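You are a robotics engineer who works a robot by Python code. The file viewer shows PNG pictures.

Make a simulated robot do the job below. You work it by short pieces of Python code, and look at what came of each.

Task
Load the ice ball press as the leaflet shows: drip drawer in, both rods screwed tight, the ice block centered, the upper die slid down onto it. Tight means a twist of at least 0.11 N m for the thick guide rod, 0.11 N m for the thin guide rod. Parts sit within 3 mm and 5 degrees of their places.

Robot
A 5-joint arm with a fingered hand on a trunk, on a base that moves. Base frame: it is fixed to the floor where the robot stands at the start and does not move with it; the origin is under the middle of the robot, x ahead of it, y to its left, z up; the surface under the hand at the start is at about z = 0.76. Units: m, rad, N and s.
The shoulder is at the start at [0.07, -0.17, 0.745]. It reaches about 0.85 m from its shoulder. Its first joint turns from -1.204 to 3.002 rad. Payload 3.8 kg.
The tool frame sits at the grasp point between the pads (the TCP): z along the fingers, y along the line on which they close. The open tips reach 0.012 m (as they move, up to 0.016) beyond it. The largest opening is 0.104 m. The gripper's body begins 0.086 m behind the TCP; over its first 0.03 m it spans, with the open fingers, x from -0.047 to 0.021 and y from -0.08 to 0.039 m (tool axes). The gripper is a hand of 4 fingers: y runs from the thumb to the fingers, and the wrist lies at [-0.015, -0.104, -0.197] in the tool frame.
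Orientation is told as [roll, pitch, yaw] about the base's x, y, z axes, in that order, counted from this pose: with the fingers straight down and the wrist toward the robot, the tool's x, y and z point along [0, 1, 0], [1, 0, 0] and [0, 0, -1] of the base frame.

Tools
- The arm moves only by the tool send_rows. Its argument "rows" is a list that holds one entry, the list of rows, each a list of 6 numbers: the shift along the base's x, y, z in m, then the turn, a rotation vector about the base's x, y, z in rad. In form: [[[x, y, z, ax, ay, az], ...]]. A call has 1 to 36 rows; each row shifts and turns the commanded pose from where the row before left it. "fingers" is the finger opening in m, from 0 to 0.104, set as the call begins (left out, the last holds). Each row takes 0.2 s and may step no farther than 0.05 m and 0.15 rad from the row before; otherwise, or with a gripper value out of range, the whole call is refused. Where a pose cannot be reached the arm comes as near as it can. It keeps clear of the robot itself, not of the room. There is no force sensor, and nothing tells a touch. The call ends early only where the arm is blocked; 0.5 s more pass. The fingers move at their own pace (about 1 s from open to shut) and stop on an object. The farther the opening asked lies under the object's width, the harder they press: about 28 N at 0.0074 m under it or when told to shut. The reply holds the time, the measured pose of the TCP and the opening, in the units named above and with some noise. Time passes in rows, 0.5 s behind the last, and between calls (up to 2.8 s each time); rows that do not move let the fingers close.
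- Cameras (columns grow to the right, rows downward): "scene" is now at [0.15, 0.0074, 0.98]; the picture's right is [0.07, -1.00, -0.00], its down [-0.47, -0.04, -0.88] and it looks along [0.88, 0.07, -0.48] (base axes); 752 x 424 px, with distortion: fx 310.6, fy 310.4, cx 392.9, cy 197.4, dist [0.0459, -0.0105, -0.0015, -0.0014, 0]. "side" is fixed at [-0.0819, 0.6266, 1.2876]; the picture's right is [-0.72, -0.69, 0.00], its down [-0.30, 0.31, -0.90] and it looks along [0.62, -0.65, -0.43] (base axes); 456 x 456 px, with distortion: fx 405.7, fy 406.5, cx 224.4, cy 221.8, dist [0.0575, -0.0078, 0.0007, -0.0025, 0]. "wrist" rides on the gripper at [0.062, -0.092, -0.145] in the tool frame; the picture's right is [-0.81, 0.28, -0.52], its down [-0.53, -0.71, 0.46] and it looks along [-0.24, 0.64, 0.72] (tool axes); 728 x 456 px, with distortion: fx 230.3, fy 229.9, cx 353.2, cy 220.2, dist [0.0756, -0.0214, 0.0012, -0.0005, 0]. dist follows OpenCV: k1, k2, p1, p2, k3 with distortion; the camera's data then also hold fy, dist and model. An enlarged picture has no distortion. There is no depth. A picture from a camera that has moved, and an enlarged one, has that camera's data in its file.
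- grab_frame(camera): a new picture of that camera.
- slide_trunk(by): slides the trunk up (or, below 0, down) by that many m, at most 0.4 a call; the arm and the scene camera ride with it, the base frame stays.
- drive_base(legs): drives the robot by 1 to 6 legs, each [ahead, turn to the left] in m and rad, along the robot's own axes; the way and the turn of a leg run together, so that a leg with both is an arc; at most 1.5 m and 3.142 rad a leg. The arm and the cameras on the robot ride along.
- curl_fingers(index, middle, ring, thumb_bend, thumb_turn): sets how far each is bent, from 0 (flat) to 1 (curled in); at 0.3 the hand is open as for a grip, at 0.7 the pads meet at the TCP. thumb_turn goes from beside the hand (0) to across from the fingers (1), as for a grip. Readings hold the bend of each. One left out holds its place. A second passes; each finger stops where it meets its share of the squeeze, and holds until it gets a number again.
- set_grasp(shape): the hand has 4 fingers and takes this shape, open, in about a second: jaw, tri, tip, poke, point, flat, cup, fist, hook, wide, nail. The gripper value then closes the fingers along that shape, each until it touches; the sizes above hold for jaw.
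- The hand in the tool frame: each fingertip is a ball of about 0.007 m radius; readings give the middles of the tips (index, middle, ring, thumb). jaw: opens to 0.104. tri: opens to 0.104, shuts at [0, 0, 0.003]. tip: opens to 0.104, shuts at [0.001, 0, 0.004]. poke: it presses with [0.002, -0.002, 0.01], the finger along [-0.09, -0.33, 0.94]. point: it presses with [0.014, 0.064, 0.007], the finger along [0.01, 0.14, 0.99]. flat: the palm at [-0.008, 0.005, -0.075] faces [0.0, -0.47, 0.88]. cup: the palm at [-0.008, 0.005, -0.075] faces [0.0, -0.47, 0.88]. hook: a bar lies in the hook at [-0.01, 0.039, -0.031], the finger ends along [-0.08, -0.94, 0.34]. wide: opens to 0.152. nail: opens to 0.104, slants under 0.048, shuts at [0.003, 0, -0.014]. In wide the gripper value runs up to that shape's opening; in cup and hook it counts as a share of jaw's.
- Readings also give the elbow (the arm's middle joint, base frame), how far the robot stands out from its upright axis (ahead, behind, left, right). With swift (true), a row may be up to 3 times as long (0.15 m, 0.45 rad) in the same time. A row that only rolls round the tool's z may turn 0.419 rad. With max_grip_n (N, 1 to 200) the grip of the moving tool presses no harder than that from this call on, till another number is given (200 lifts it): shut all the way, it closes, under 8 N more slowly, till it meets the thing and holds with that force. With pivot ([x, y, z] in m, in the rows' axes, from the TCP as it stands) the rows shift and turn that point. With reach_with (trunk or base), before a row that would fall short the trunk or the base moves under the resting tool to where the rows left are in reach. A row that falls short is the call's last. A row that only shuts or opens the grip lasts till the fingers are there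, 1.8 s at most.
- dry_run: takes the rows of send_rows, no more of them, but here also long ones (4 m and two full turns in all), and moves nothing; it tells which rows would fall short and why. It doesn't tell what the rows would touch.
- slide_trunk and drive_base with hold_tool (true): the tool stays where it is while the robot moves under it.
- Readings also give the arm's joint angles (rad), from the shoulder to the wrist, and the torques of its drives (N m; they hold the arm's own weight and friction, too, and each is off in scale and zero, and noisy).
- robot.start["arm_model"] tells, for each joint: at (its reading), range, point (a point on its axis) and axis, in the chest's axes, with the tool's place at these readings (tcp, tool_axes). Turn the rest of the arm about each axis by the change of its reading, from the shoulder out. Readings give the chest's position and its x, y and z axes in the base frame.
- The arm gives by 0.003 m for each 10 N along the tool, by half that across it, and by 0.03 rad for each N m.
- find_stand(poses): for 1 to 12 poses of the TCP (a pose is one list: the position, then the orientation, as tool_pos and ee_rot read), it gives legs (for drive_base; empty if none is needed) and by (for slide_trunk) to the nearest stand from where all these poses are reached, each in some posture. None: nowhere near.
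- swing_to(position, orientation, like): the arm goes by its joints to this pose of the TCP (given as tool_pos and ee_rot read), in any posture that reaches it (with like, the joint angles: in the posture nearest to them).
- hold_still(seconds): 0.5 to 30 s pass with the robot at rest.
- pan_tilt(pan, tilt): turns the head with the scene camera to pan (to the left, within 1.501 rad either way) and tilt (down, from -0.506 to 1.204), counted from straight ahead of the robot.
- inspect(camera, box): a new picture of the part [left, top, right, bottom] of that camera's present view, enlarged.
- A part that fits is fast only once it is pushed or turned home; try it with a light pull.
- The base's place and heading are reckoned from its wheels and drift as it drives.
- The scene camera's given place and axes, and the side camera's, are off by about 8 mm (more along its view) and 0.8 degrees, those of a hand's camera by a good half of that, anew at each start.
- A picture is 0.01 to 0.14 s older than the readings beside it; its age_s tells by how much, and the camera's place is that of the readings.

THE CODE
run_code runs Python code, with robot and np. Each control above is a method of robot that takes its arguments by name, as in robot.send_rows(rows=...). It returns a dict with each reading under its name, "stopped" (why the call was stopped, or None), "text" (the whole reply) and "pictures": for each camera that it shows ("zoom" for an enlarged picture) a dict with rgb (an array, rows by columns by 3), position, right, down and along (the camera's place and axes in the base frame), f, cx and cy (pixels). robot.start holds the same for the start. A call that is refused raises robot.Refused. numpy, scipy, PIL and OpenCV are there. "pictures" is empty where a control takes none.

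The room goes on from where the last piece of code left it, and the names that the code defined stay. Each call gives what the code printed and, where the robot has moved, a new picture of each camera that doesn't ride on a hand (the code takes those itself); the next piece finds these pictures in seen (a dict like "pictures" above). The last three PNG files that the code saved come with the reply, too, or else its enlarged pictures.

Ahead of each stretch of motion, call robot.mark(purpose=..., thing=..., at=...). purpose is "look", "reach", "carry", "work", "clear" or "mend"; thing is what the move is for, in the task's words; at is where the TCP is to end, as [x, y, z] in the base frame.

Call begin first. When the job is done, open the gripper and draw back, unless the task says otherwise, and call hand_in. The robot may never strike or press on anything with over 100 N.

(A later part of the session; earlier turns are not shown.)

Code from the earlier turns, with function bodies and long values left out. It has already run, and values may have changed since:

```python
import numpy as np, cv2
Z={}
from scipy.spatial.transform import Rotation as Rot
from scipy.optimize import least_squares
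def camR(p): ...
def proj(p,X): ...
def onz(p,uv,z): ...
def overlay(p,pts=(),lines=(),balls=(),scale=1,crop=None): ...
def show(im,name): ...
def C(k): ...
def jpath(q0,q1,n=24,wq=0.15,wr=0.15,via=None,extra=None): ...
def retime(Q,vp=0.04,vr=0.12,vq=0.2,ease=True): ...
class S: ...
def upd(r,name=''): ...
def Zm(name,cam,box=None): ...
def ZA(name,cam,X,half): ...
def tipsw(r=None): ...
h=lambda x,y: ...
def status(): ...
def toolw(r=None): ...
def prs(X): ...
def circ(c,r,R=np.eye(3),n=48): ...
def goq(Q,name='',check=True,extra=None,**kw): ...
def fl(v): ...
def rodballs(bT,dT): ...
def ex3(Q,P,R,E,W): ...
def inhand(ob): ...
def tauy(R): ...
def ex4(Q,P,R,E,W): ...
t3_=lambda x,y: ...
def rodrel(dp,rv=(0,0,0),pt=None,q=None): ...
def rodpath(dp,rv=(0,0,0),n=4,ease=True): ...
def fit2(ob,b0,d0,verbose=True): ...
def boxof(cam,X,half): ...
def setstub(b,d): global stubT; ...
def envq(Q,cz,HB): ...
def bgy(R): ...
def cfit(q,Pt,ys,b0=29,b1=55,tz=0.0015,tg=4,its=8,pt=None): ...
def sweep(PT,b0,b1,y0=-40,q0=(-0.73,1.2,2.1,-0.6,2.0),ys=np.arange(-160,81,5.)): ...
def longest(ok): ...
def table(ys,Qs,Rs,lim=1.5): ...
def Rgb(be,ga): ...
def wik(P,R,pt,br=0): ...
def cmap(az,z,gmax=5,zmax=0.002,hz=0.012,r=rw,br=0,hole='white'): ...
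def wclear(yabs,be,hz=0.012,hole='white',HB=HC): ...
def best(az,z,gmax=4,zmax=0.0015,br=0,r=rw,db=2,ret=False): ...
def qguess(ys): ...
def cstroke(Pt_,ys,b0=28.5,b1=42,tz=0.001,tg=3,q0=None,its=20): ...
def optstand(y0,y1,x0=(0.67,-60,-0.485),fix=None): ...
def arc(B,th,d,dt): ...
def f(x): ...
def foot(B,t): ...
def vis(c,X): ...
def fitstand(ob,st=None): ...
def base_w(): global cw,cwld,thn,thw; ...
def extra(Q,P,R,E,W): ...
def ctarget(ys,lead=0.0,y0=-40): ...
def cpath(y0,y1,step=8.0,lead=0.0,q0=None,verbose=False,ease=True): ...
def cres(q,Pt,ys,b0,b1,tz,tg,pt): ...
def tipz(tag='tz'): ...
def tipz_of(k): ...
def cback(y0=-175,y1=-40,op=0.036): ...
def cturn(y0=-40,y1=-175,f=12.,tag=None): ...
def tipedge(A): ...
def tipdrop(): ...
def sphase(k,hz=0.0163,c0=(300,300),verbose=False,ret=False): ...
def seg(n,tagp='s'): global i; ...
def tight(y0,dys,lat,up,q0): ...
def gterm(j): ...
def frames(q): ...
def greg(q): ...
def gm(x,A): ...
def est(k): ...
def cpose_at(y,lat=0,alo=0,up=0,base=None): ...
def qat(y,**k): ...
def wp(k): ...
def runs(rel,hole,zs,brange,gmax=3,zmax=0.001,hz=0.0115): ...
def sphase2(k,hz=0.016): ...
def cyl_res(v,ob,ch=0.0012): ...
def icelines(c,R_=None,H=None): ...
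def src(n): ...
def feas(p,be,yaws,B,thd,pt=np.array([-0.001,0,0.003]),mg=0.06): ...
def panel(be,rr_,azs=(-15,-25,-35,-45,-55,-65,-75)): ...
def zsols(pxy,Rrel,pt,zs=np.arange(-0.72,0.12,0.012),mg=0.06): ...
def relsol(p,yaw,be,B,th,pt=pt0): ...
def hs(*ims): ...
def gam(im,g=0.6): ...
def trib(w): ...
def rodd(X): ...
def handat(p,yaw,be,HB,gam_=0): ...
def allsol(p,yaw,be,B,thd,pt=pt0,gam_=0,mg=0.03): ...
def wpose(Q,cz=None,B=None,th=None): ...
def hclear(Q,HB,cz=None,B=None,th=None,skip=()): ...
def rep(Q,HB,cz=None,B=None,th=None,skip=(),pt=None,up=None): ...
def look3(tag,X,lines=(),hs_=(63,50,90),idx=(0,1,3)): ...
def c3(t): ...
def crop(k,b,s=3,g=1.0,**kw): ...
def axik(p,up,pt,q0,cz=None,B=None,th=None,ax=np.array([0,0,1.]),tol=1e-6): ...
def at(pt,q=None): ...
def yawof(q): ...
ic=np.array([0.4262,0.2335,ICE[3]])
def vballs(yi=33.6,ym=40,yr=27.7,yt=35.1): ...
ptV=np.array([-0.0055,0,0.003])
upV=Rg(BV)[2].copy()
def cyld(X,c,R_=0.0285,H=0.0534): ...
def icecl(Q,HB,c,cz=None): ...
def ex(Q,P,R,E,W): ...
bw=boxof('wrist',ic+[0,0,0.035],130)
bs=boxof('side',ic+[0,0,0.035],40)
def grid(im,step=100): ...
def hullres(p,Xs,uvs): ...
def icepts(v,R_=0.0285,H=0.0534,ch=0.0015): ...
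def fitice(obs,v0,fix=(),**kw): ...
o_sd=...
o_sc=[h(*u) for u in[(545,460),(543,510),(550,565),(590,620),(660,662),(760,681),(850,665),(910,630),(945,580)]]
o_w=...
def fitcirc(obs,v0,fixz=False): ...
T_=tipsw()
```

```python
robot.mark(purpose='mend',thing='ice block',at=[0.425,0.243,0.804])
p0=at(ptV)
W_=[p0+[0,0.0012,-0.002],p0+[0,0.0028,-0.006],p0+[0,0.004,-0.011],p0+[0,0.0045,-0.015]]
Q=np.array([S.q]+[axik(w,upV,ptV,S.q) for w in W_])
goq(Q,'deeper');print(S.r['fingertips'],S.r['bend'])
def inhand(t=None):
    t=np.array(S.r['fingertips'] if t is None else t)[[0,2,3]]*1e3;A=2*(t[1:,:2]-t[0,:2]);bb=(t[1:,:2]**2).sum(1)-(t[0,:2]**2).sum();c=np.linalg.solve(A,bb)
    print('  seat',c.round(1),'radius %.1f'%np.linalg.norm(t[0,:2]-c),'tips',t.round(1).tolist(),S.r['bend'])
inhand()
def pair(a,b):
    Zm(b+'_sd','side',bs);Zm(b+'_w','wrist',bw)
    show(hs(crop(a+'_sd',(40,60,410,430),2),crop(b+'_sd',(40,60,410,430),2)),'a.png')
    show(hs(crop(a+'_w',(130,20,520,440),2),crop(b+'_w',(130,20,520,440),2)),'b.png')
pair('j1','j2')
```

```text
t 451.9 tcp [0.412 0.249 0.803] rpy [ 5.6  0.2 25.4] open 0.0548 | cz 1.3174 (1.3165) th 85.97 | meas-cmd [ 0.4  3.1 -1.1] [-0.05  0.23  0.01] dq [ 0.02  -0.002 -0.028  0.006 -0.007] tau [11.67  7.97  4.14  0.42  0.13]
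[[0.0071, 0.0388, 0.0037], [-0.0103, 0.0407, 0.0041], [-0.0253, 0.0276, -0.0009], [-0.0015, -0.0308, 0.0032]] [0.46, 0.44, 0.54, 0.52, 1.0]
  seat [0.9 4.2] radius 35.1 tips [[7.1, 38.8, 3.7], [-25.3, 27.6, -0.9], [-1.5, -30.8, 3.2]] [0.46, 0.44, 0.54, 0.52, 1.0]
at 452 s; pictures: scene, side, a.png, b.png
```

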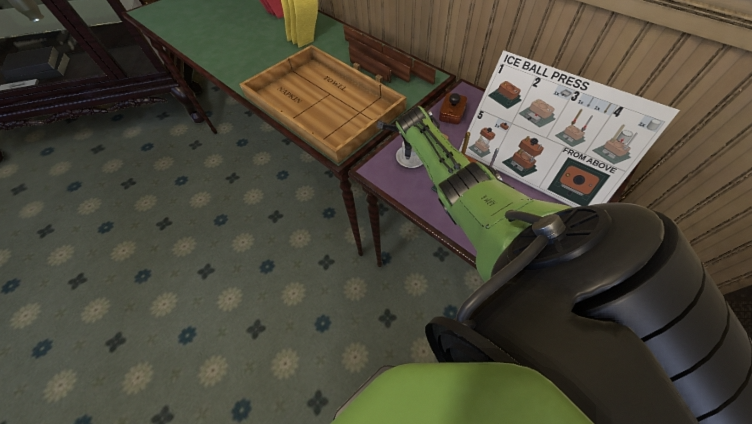

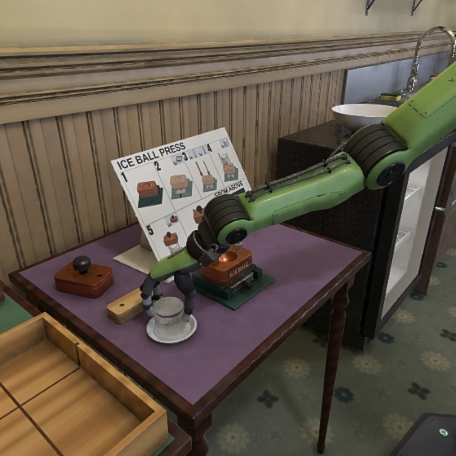

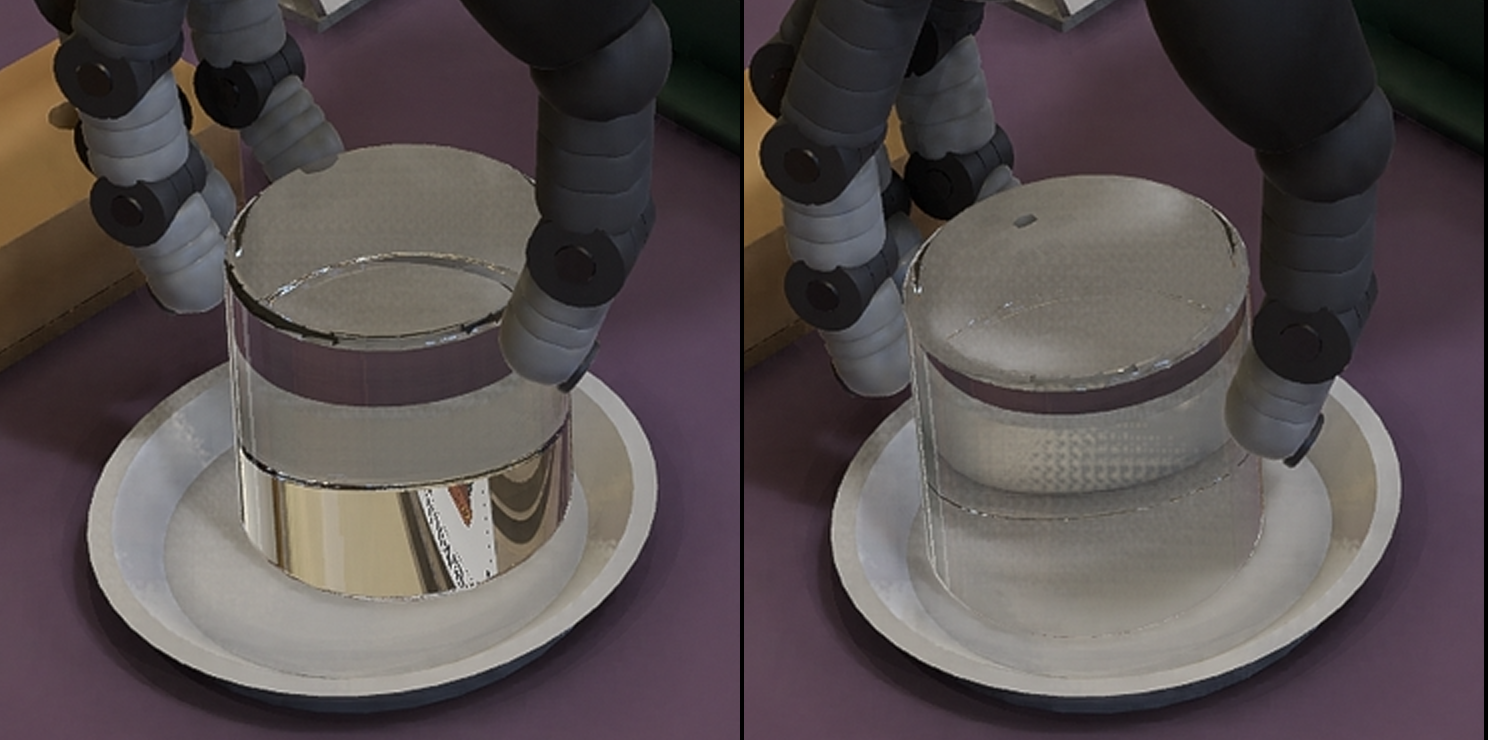

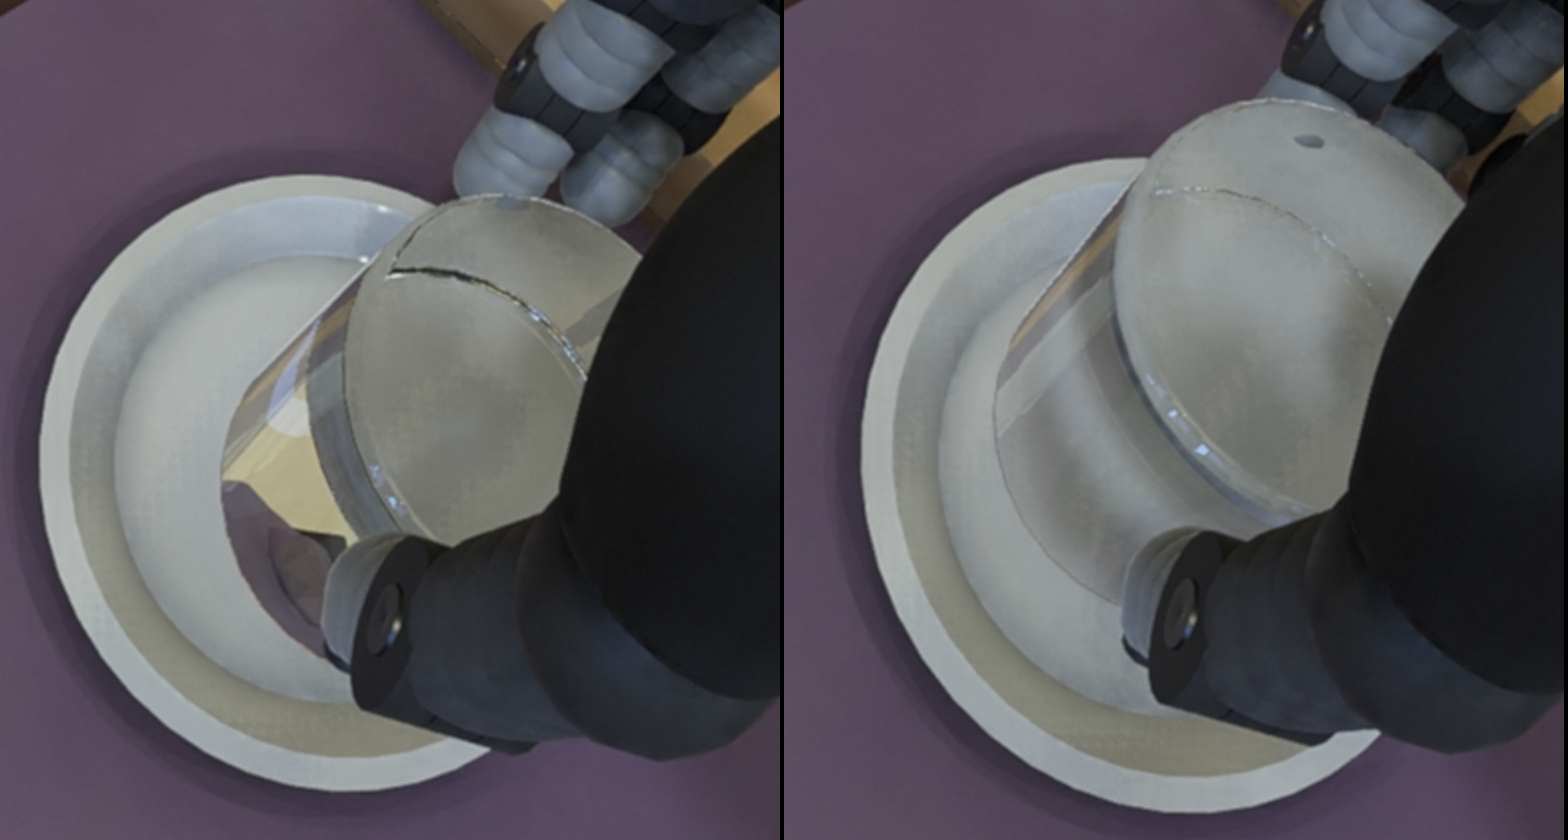

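```python
upd(robot.hold_still(seconds=1.0),'still');status();inhand();pair('j2','j3')
```

```text
t 452.9 tcp [0.412 0.249 0.803] rpy [ 5.6  0.2 25.4] open 0.0495 | cz 1.3174 (1.3165) th 85.97 | meas-cmd [ 0.2  3.1 -1. ] [-0.05  0.23  0.01] dq [ 0.018 -0.002 -0.026  0.006 -0.007] tau [11.91  8.51  3.45  0.5   0.08]
  seat [-8.5  2.2] radius 34.6 tips [[7.3, 32.9, 3.7], [-28.6, 30.3, -0.2], [2.5, -30.6, 2.9]] [0.5, 0.44, 0.53, 0.52, 0.99]
at 453 s; pictures: scene, side, a.png, b.png
```

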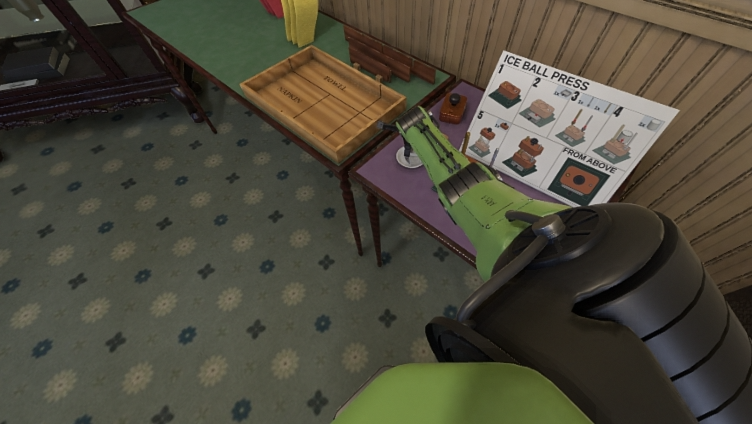

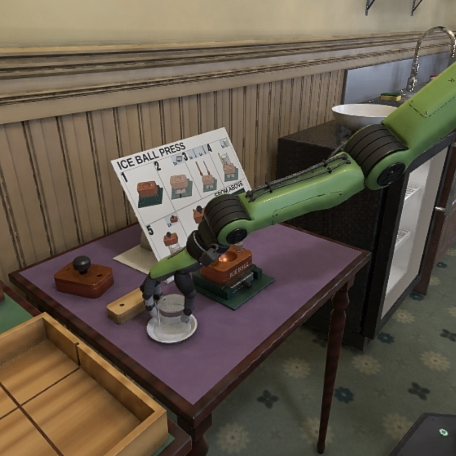

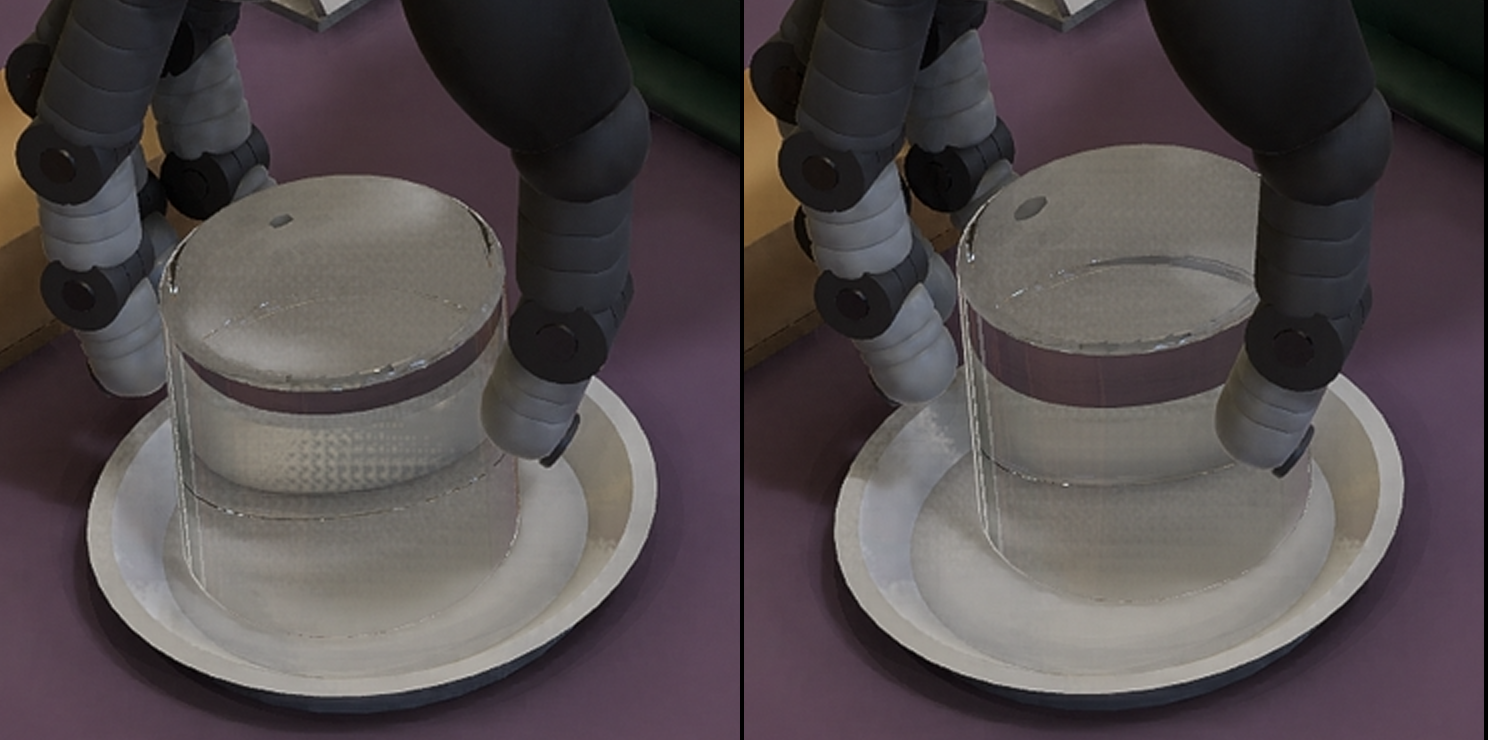

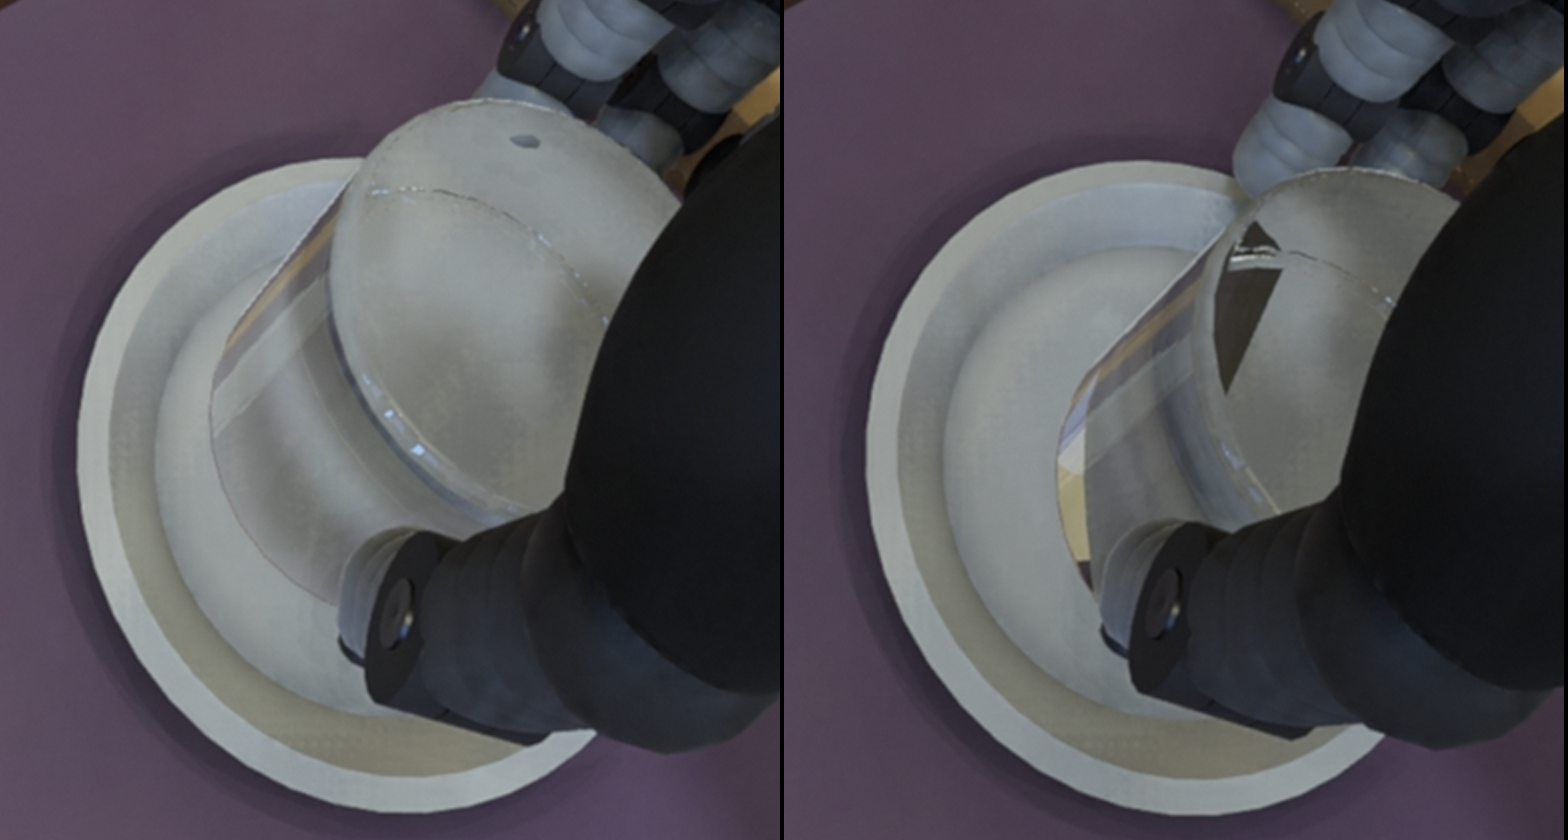

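```python
upd(robot.curl_fingers(index=0.43,middle=0.44,ring=0.50,thumb_bend=0.45),'ease');status();print(S.r['fingertips'],S.r['bend']);pair('j3','j4')
```

```text
t 453.9 tcp [0.412 0.249 0.803] rpy [ 5.6  0.2 25.4] open 0.0683 | cz 1.3174 (1.3165) th 85.97 | meas-cmd [ 0.5  3.  -0.9] [-0.05  0.23  0.01] dq [ 0.018 -0.002 -0.026  0.006 -0.007] tau [12.    7.73  3.9   0.52  0.09]
[[0.0058, 0.0416, 0.0039], [-0.0103, 0.0407, 0.0041], [-0.0267, 0.0338, 0.0], [0.0004, -0.0405, 0.0033]] [0.43, 0.44, 0.5, 0.44, 0.99]
at 454 s; pictures: scene, side, a.png, b.png
```

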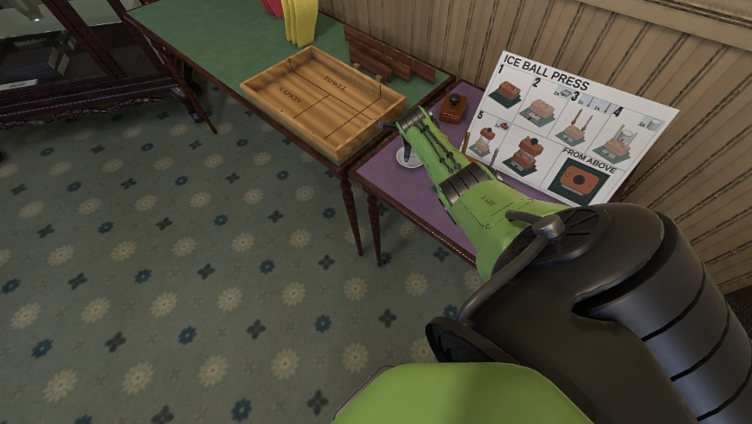

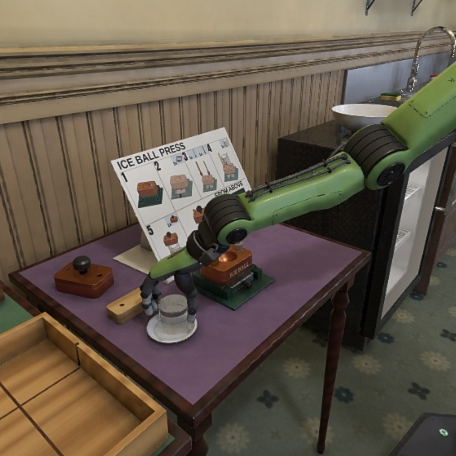

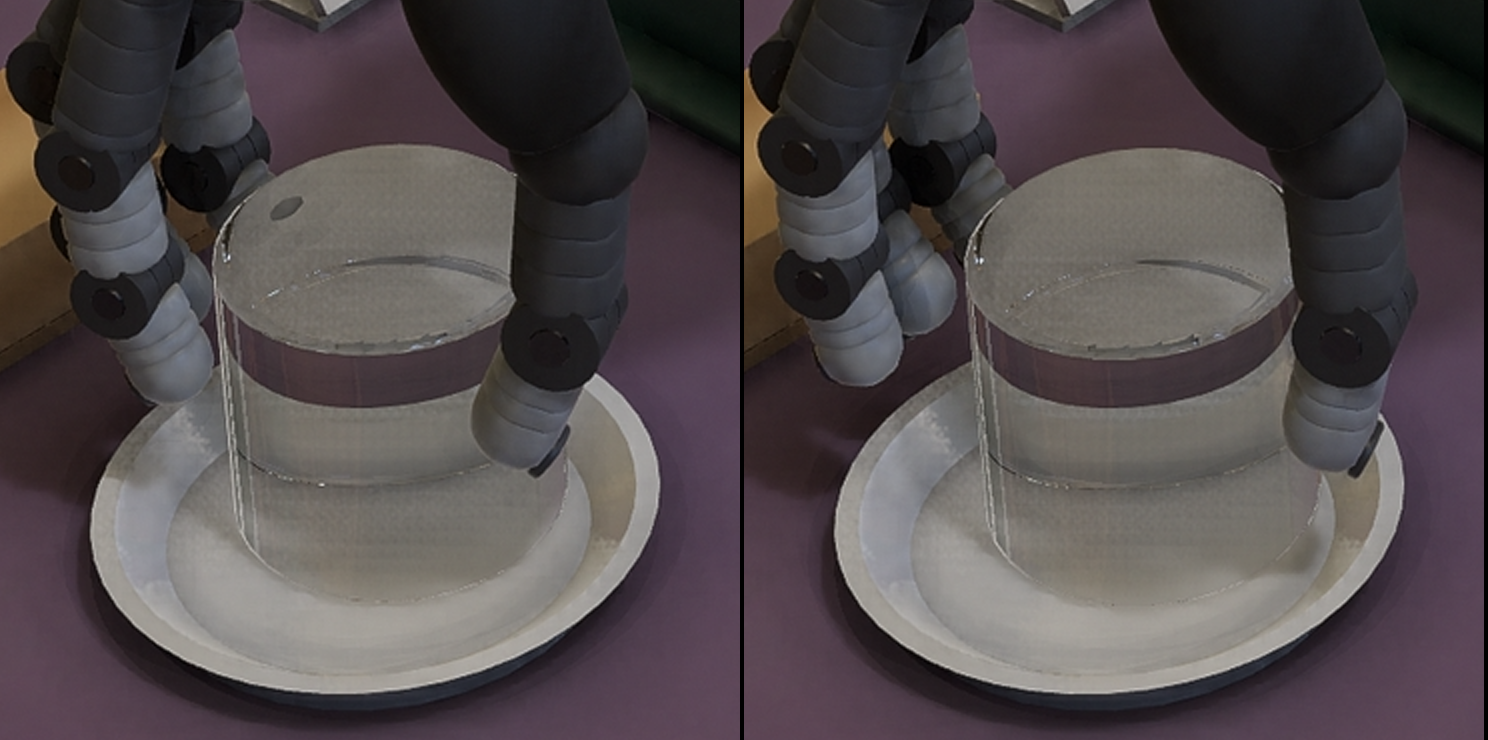

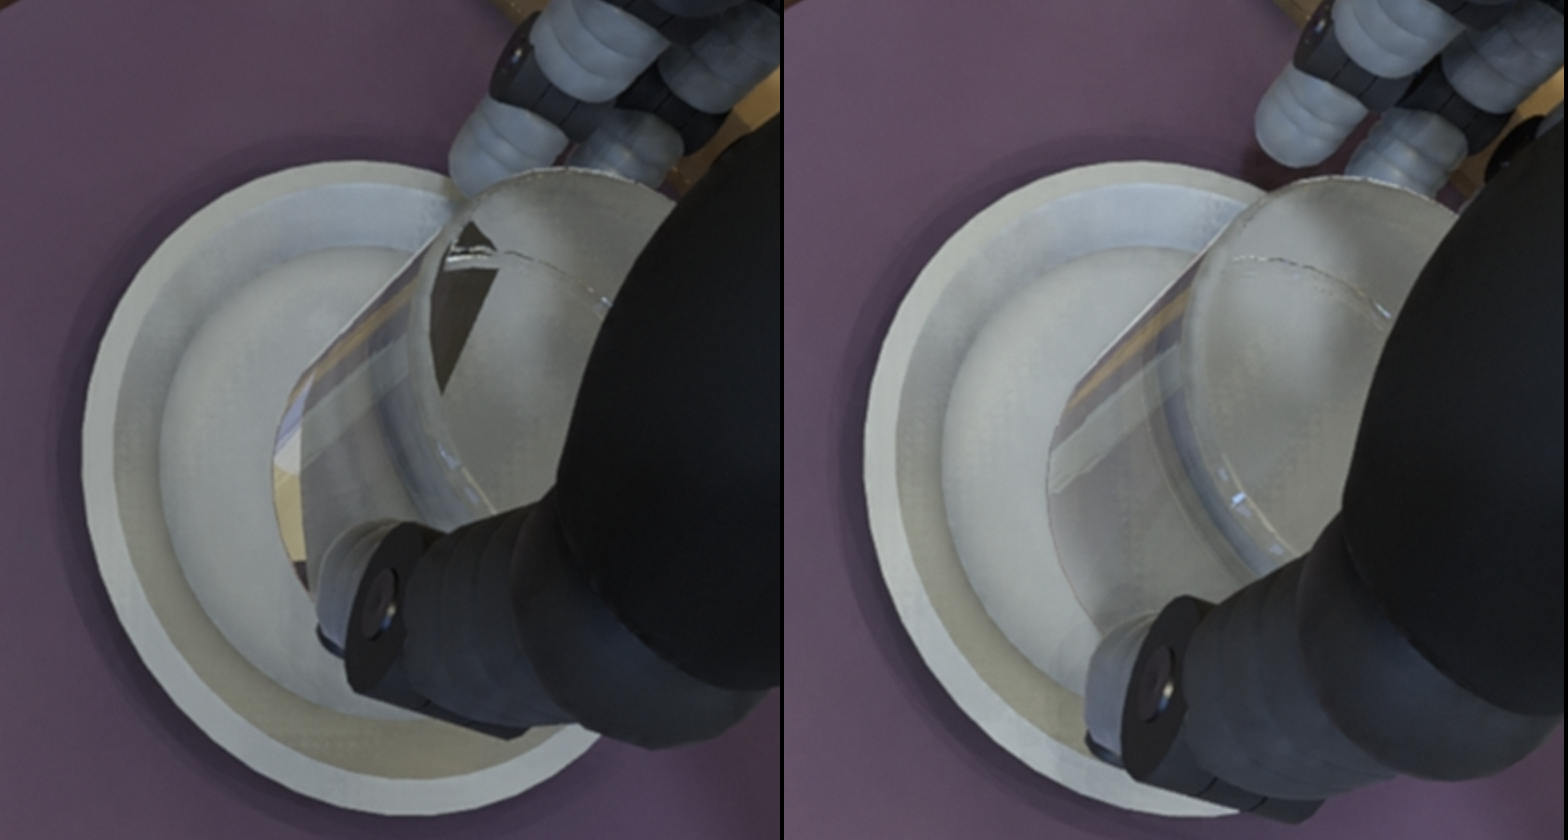

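```python
upd(robot.curl_fingers(thumb_turn=0.83),'turn');status();print(S.r['fingertips'],S.r['bend']);pair('j4','j5')
```

```text
t 455.0 tcp [0.412 0.249 0.803] rpy [ 5.6  0.2 25.4] open 0.0711 | cz 1.3174 (1.3165) th 85.97 | meas-cmd [ 0.4  3.1 -1. ] [-0.05  0.23  0.01] dq [ 0.018 -0.002 -0.026  0.006 -0.007] tau [12.12  7.8   3.66  0.5   0.11]
[[0.0058, 0.0416, 0.0039], [-0.0103, 0.0407, 0.0041], [-0.0267, 0.0338, 0.0], [0.0227, -0.0421, 0.0017]] [0.43, 0.44, 0.5, 0.45, 0.87]
at 455 s; pictures: scene, side, a.png, b.png
```

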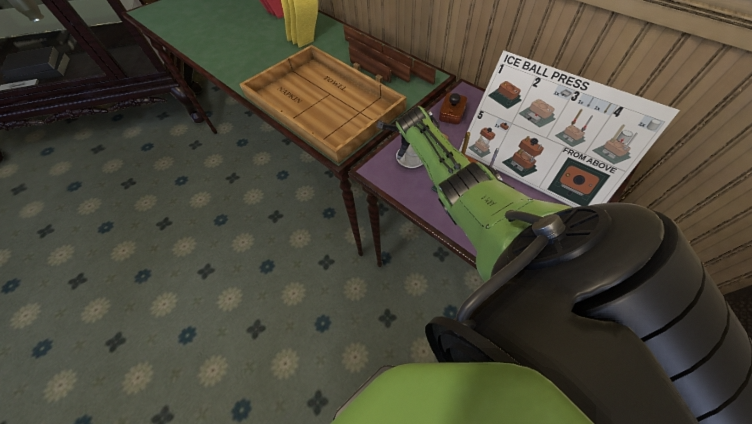

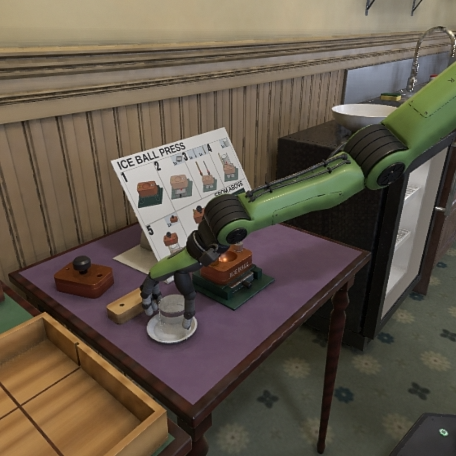

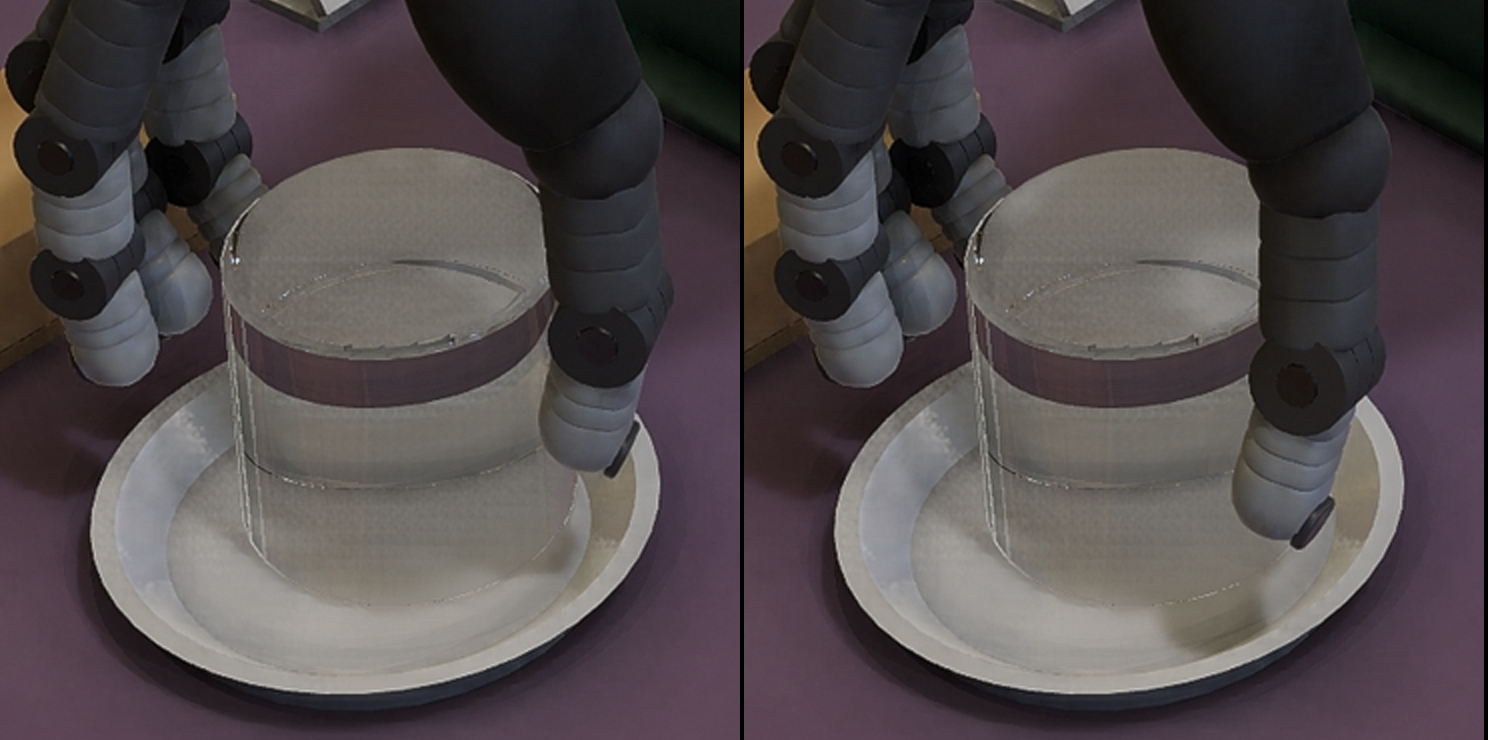

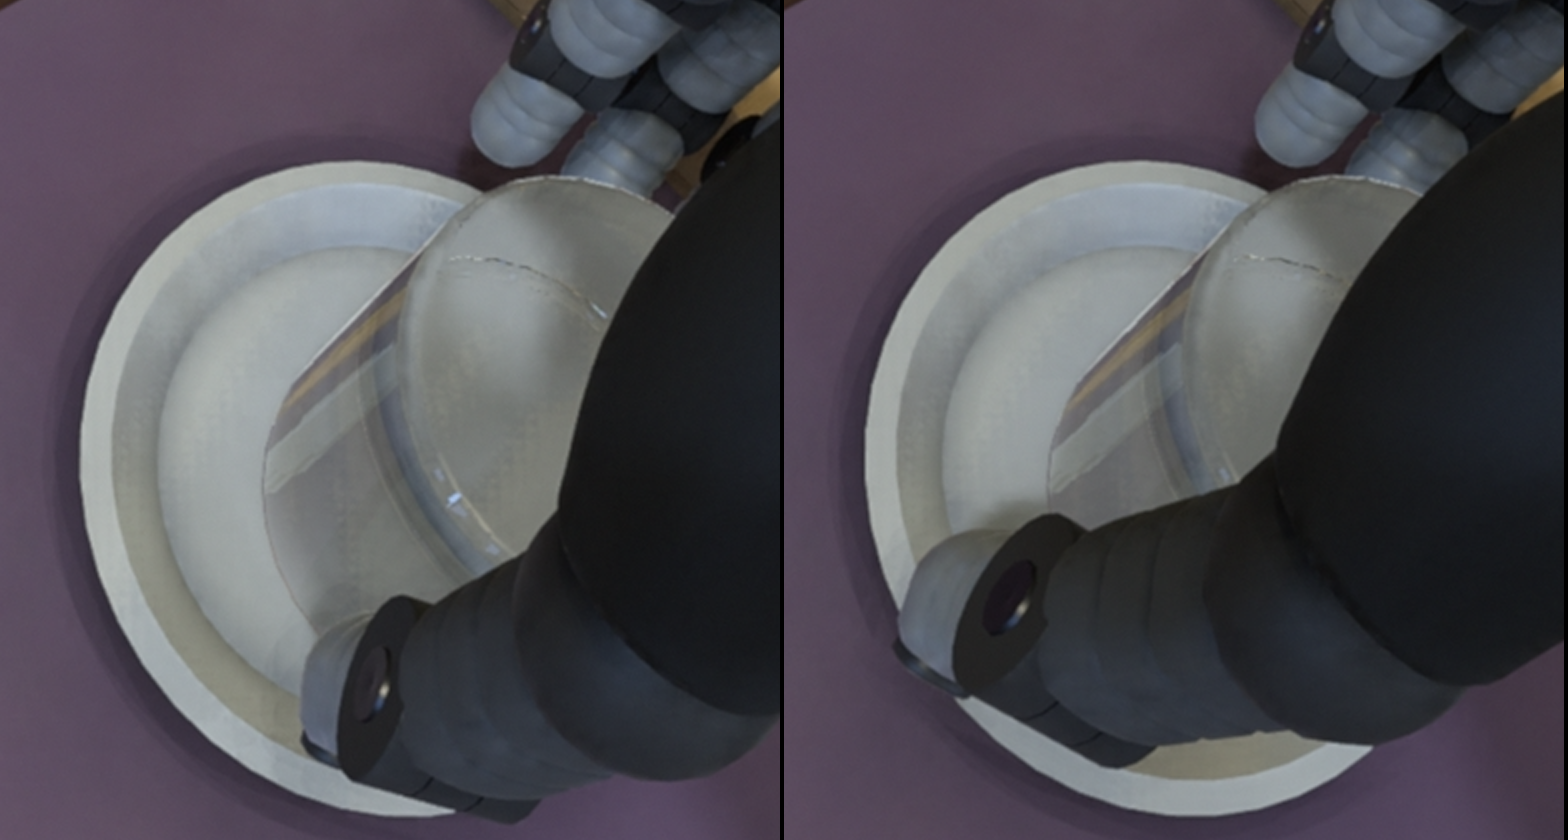

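```python
def edgefit(k,v,sel=None,R_=0.0285,H=0.0534,ch=0.0015,rng=1.5,n=72,mins=6):
    """outline points of the ice near the model v: strongest brightness step across the modelled outline"""
    p=C(k);X=icepts(v,R_,H,ch);U=proj(p,X).astype(np.float32);hull=cv2.convexHull(U)[:,0].astype(float)
    d=np.linalg.norm(np.diff(np.vstack([hull,hull[:1]]),axis=0),axis=1);s=np.r_[0,np.cumsum(d)];hh=np.vstack([hull,hull[:1]])
    pm=p['f']/(1000*((X.mean(0)-p['position'])@camR(p)[:,2]));im=cv2.GaussianBlur(p['rgb'].astype(np.float32),(0,0),0.7);out=[]
    f=lambda t:np.c_[np.interp(t%s[-1],s,hh[:,0]),np.interp(t%s[-1],s,hh[:,1])]
    for t in np.linspace(0,s[-1],n,endpoint=False):
        c=f(np.array([t]))[0];tg=np.diff(f(np.array([t-3,t+3])),axis=0)[0];tg/=np.linalg.norm(tg);nr=np.array([tg[1],-tg[0]])
        if nr@(c-hull.mean(0))<0:nr=-nr
        a=np.arange(-rng*pm,rng*pm,0.25);G=(c+a[:,None,None]*nr+np.arange(-3,4)[None,:,None]*tg).astype(np.float32)
        pr=cv2.remap(im,G[...,0],G[...,1],cv2.INTER_LINEAR).mean(1);g=np.linalg.norm(pr[4:]-pr[:-4],axis=1)
        pk=[i for i in range(1,len(g)-1) if g[i]>=g[i-1] and g[i]>=g[i+1] and g[i]>max(mins,0.45*g.max())]
        if pk:out.append(c+nr*a[pk[-1]+2])
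    return np.array(out)
def showfit(k,v,uv=None,s=2):
    p=C(k);im=overlay(p,scale=s);hull=cv2.convexHull(proj(p,icepts(v)).astype(np.float32))[:,0]
    cv2.polylines(im,[np.round(((hull+0.5)*s-0.5)*16).astype(np.int32)],True,(0,255,0),1,cv2.LINE_AA,4)
    for u in([] if uv is None else uv):cv2.circle(im,(int((u[0]+0.5)*s),int((u[1]+0.5)*s)),2,(255,0,0),-1)
    return im
cr=lambda x,y:(40+(x+0.5)/2-0.5,60+(y+0.5)/2-0.5)
v=fitice([('j4_sd',[cr(*u) for u in[(221,280),(231,400),(243,520),(410,147),(330,160),(490,160),(380,606),(300,590),(480,592),(578,480)]])],np.r_[ic,0,0],fix=(2,3,4))
uv=edgefit('j5_sd',v);v=fitice([('j5_sd',uv)],v,fix=(2,3,4));show(showfit('j5_sd',v,uv),'a.png');ic=v[:3].copy()
Pw,Rw=toolw();print('ice in tool',(Rw.T@(np.r_[ic[:2],Pw[2]-0.003]-Pw)*1e3).round(1),'cmd',(wpose(S.q)[1][0].T@(np.r_[ic[:2],Pw[2]-0.003]-wpose(S.q)[0][0])*1e3).round(1),'tcp z',Pw[2])
```

```text
ice [424.4  230.98 763.76] tilt [0. 0.] rms 0.21 sd [0.22 0.16]
ice [424.64 230.94 763.76] tilt [0. 0.] rms 0.61 sd [0.09 0.08]
ice in tool [-12.8  -3.8   1.8] cmd [-10.1  -2.3   2.1] tcp z 0.8027
at 455 s; pictures: a.png
```

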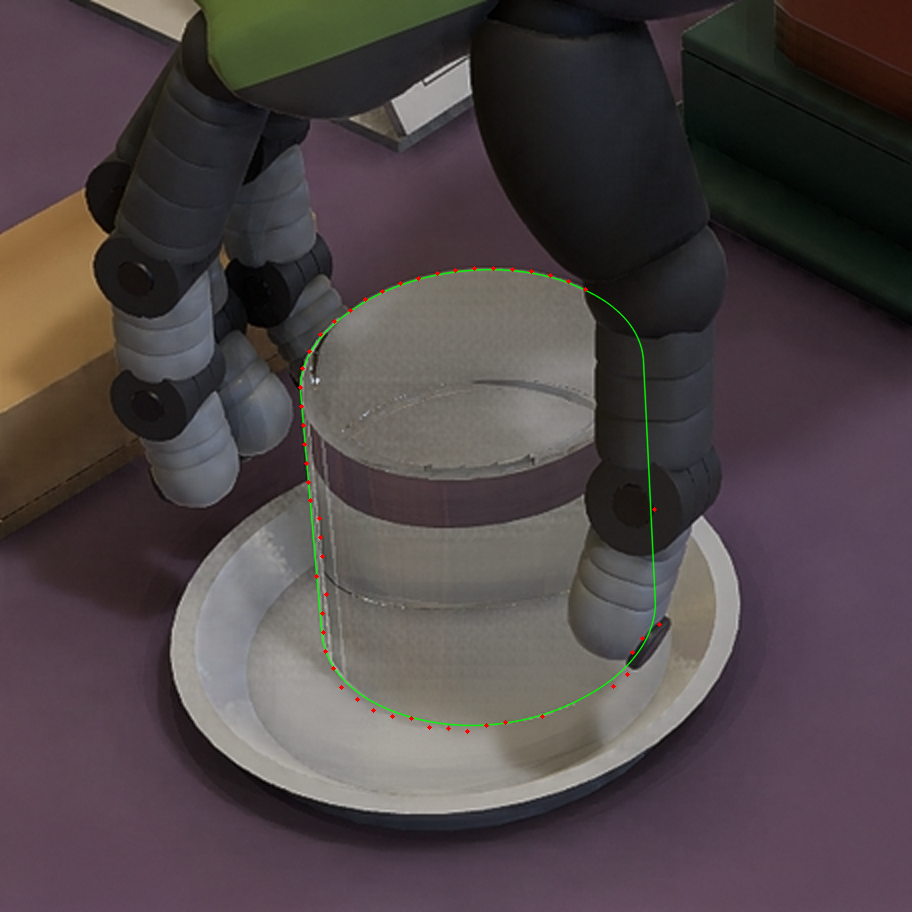

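```python
upC=np.array([0.07,0.06,-1.]);upC/=np.linalg.norm(upC);ptC=np.array([0.0083,0.0021,0.0025])
offw=np.array([-0.0002,0.0024,-0.001])
tgt=np.r_[ic[:2],0.8172-0.0165]-offw
qC=axik(tgt,upC,ptC,S.q);print(qC,yawof(qC))
Q=retime(jpath(S.q,qC,6),vp=0.008);rep(Q,vballs(41.6,40.7,33.8,42),skip=('ice',),pt=ptC)
Pw,Rw,_,_=wpose(Q);tp=np.array(S.r['fingertips']);print([(np.linalg.norm((Pw[i]+offw+tp@Rw[i].T-ic)[:,:2],axis=1)*1e3).round(1).tolist() for i in range(len(Q))])
robot.mark(purpose='mend',thing='ice block',at=[round(float(x),3) for x in Pw[-1]])
goq(Q,'to cradle');print(S.r['fingertips'],S.r['bend'])
Pw,Rw=toolw();print('ice in tool',(Rw.T@(np.r_[ic[:2],Pw[2]-0.003]-Pw)*1e3).round(1))
pair('j5','j6')
```

```text
[ 0.411  0.541  0.926 -0.864  0.92 ] 27.66069836329291
0 [0.421 0.249 0.801] b 5.5 g -0.0 yaw 24.3 [ 0.54  0.51  0.76 -0.86  0.92] table 29 
1 [0.422 0.246 0.801] b 5.3 g -0.6 yaw 24.8 [ 0.52  0.52  0.79 -0.86  0.92] table 29 
2 [0.423 0.239 0.801] b 4.8 g -1.8 yaw 26.0 [ 0.47  0.53  0.85 -0.86  0.92] table 29 
3 [0.424 0.232 0.801] b 4.3 g -2.9 yaw 27.1 [ 0.43  0.54  0.9  -0.86  0.92] table 29 
4 [0.425 0.229 0.802] b 4.0 g -3.4 yaw 27.7 [ 0.41  0.54  0.93 -0.86  0.92] table 29 
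[[48.3, 43.9, 39.6, 52.4], [46.6, 43.3, 40.6, 50.5], [43.4, 42.7, 42.9, 47.8], [40.7, 42.7, 45.7, 46.5], [39.6, 42.9, 47.2, 46.5]]
t 456.2 tcp [0.415 0.227 0.803] rpy [ 4.2 -3.3 28.9] open 0.071 | cz 1.3174 (1.3165) th 85.97 | meas-cmd [-1.1  2.3 -1.3] [0.13 0.25 0.11] dq [ 0.011 -0.003 -0.015  0.007 -0.004] tau [10.57  9.19  3.97  0.43  0.15]
[[0.0058, 0.0416, 0.0039], [-0.0103, 0.0407, 0.0041], [-0.0267, 0.0338, 0.0], [0.0245, -0.0417, 0.0011]] [0.43, 0.44, 0.5, 0.46, 0.86]
ice in tool [7.9 3.  3.8]
at 456 s; pictures: scene, side, a.png, b.png
```

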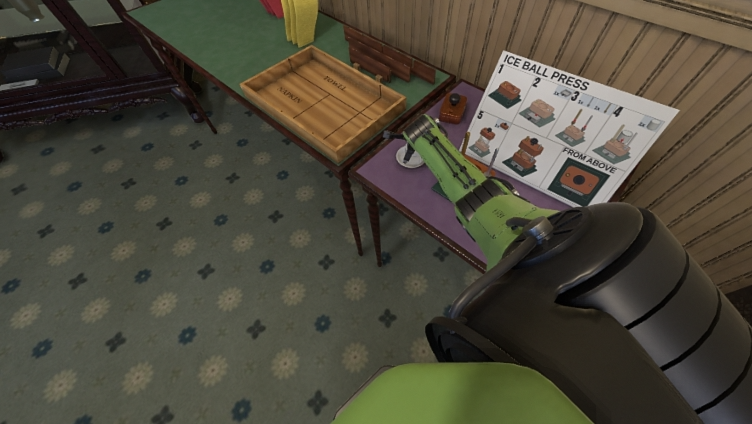

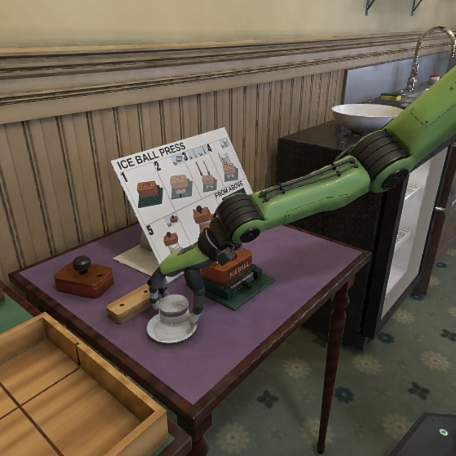

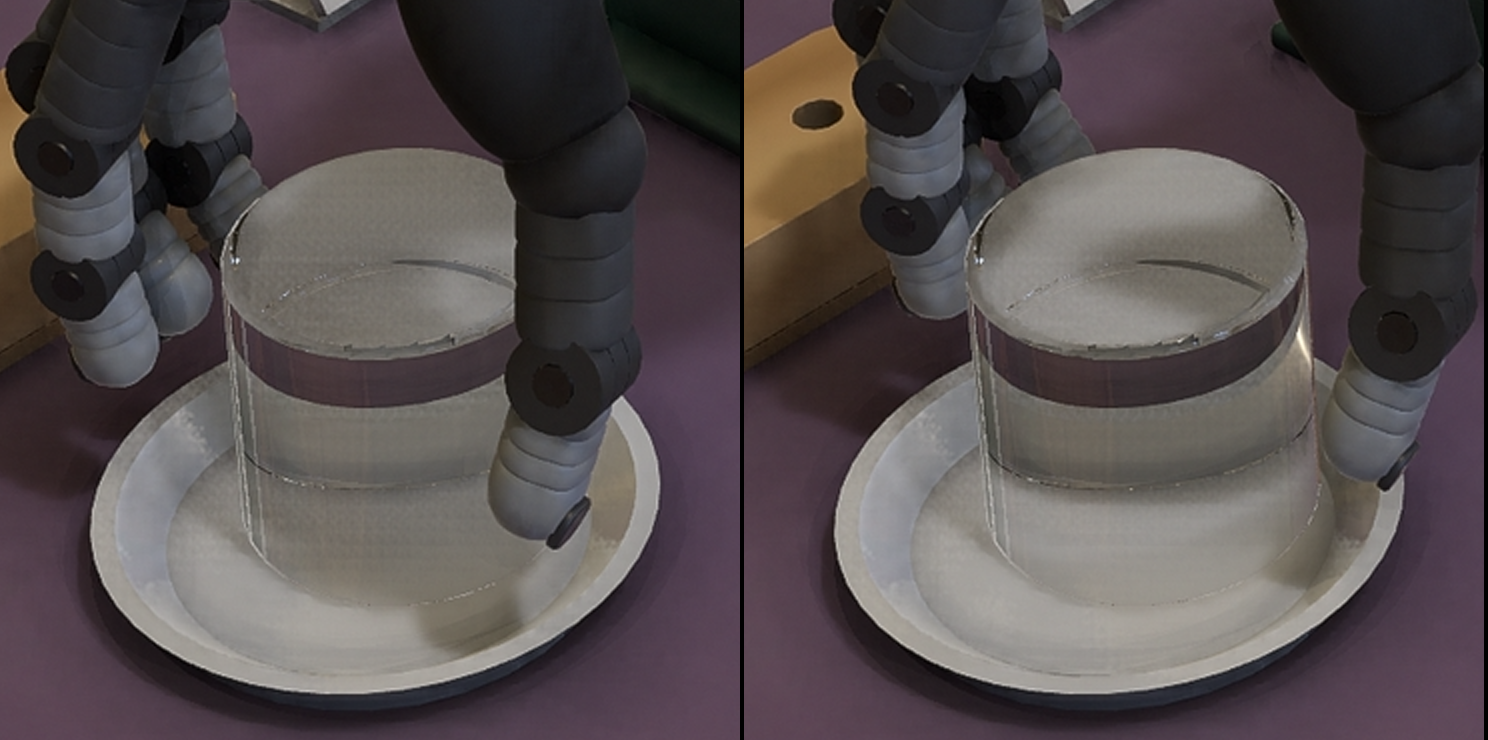

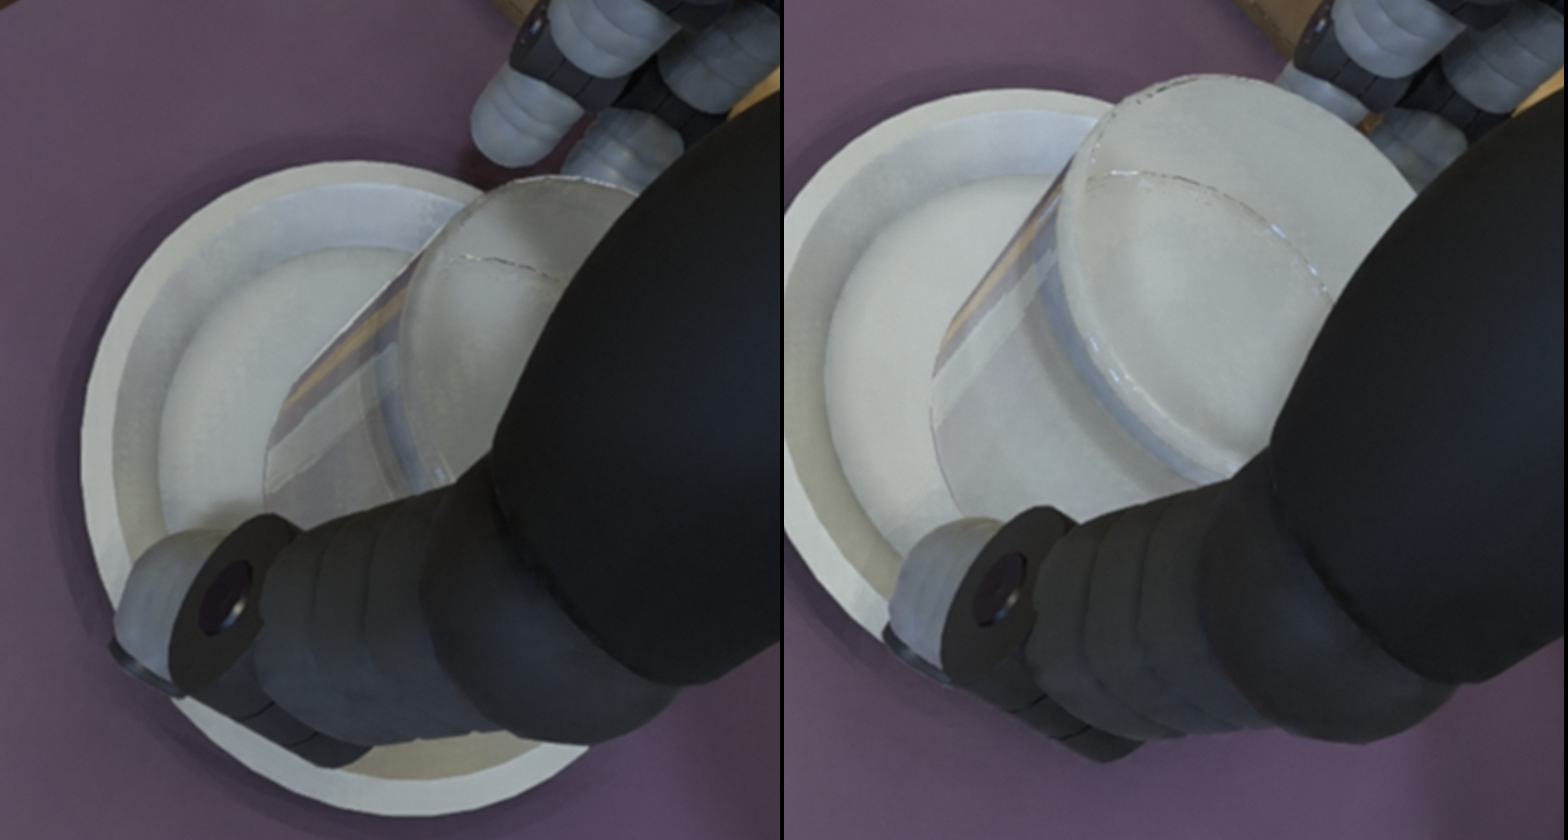

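```python
upd(robot.curl_fingers(index=0.45,middle=0.49,ring=0.675),'cradle');status();print(S.r['fingertips'],S.r['bend'])
pair('j6','j7')
```

```text
t 457.4 tcp [0.415 0.228 0.803] rpy [ 4.2 -3.2 28.9] open 0.0691 | cz 1.3174 (1.3165) th 85.97 | meas-cmd [-1.3  2.7 -1.5] [0.1  0.3  0.11] dq [ 0.013 -0.003 -0.017  0.005 -0.004] tau [10.93  8.4   3.81  0.53  0.09]
[[0.0057, 0.0403, 0.0035], [-0.011, 0.035, 0.0048], [-0.0273, 0.0134, -0.0002], [0.0245, -0.0417, 0.0011]] [0.44, 0.49, 0.66, 0.47, 0.86]
at 457 s; pictures: scene, side, a.png, b.png
```

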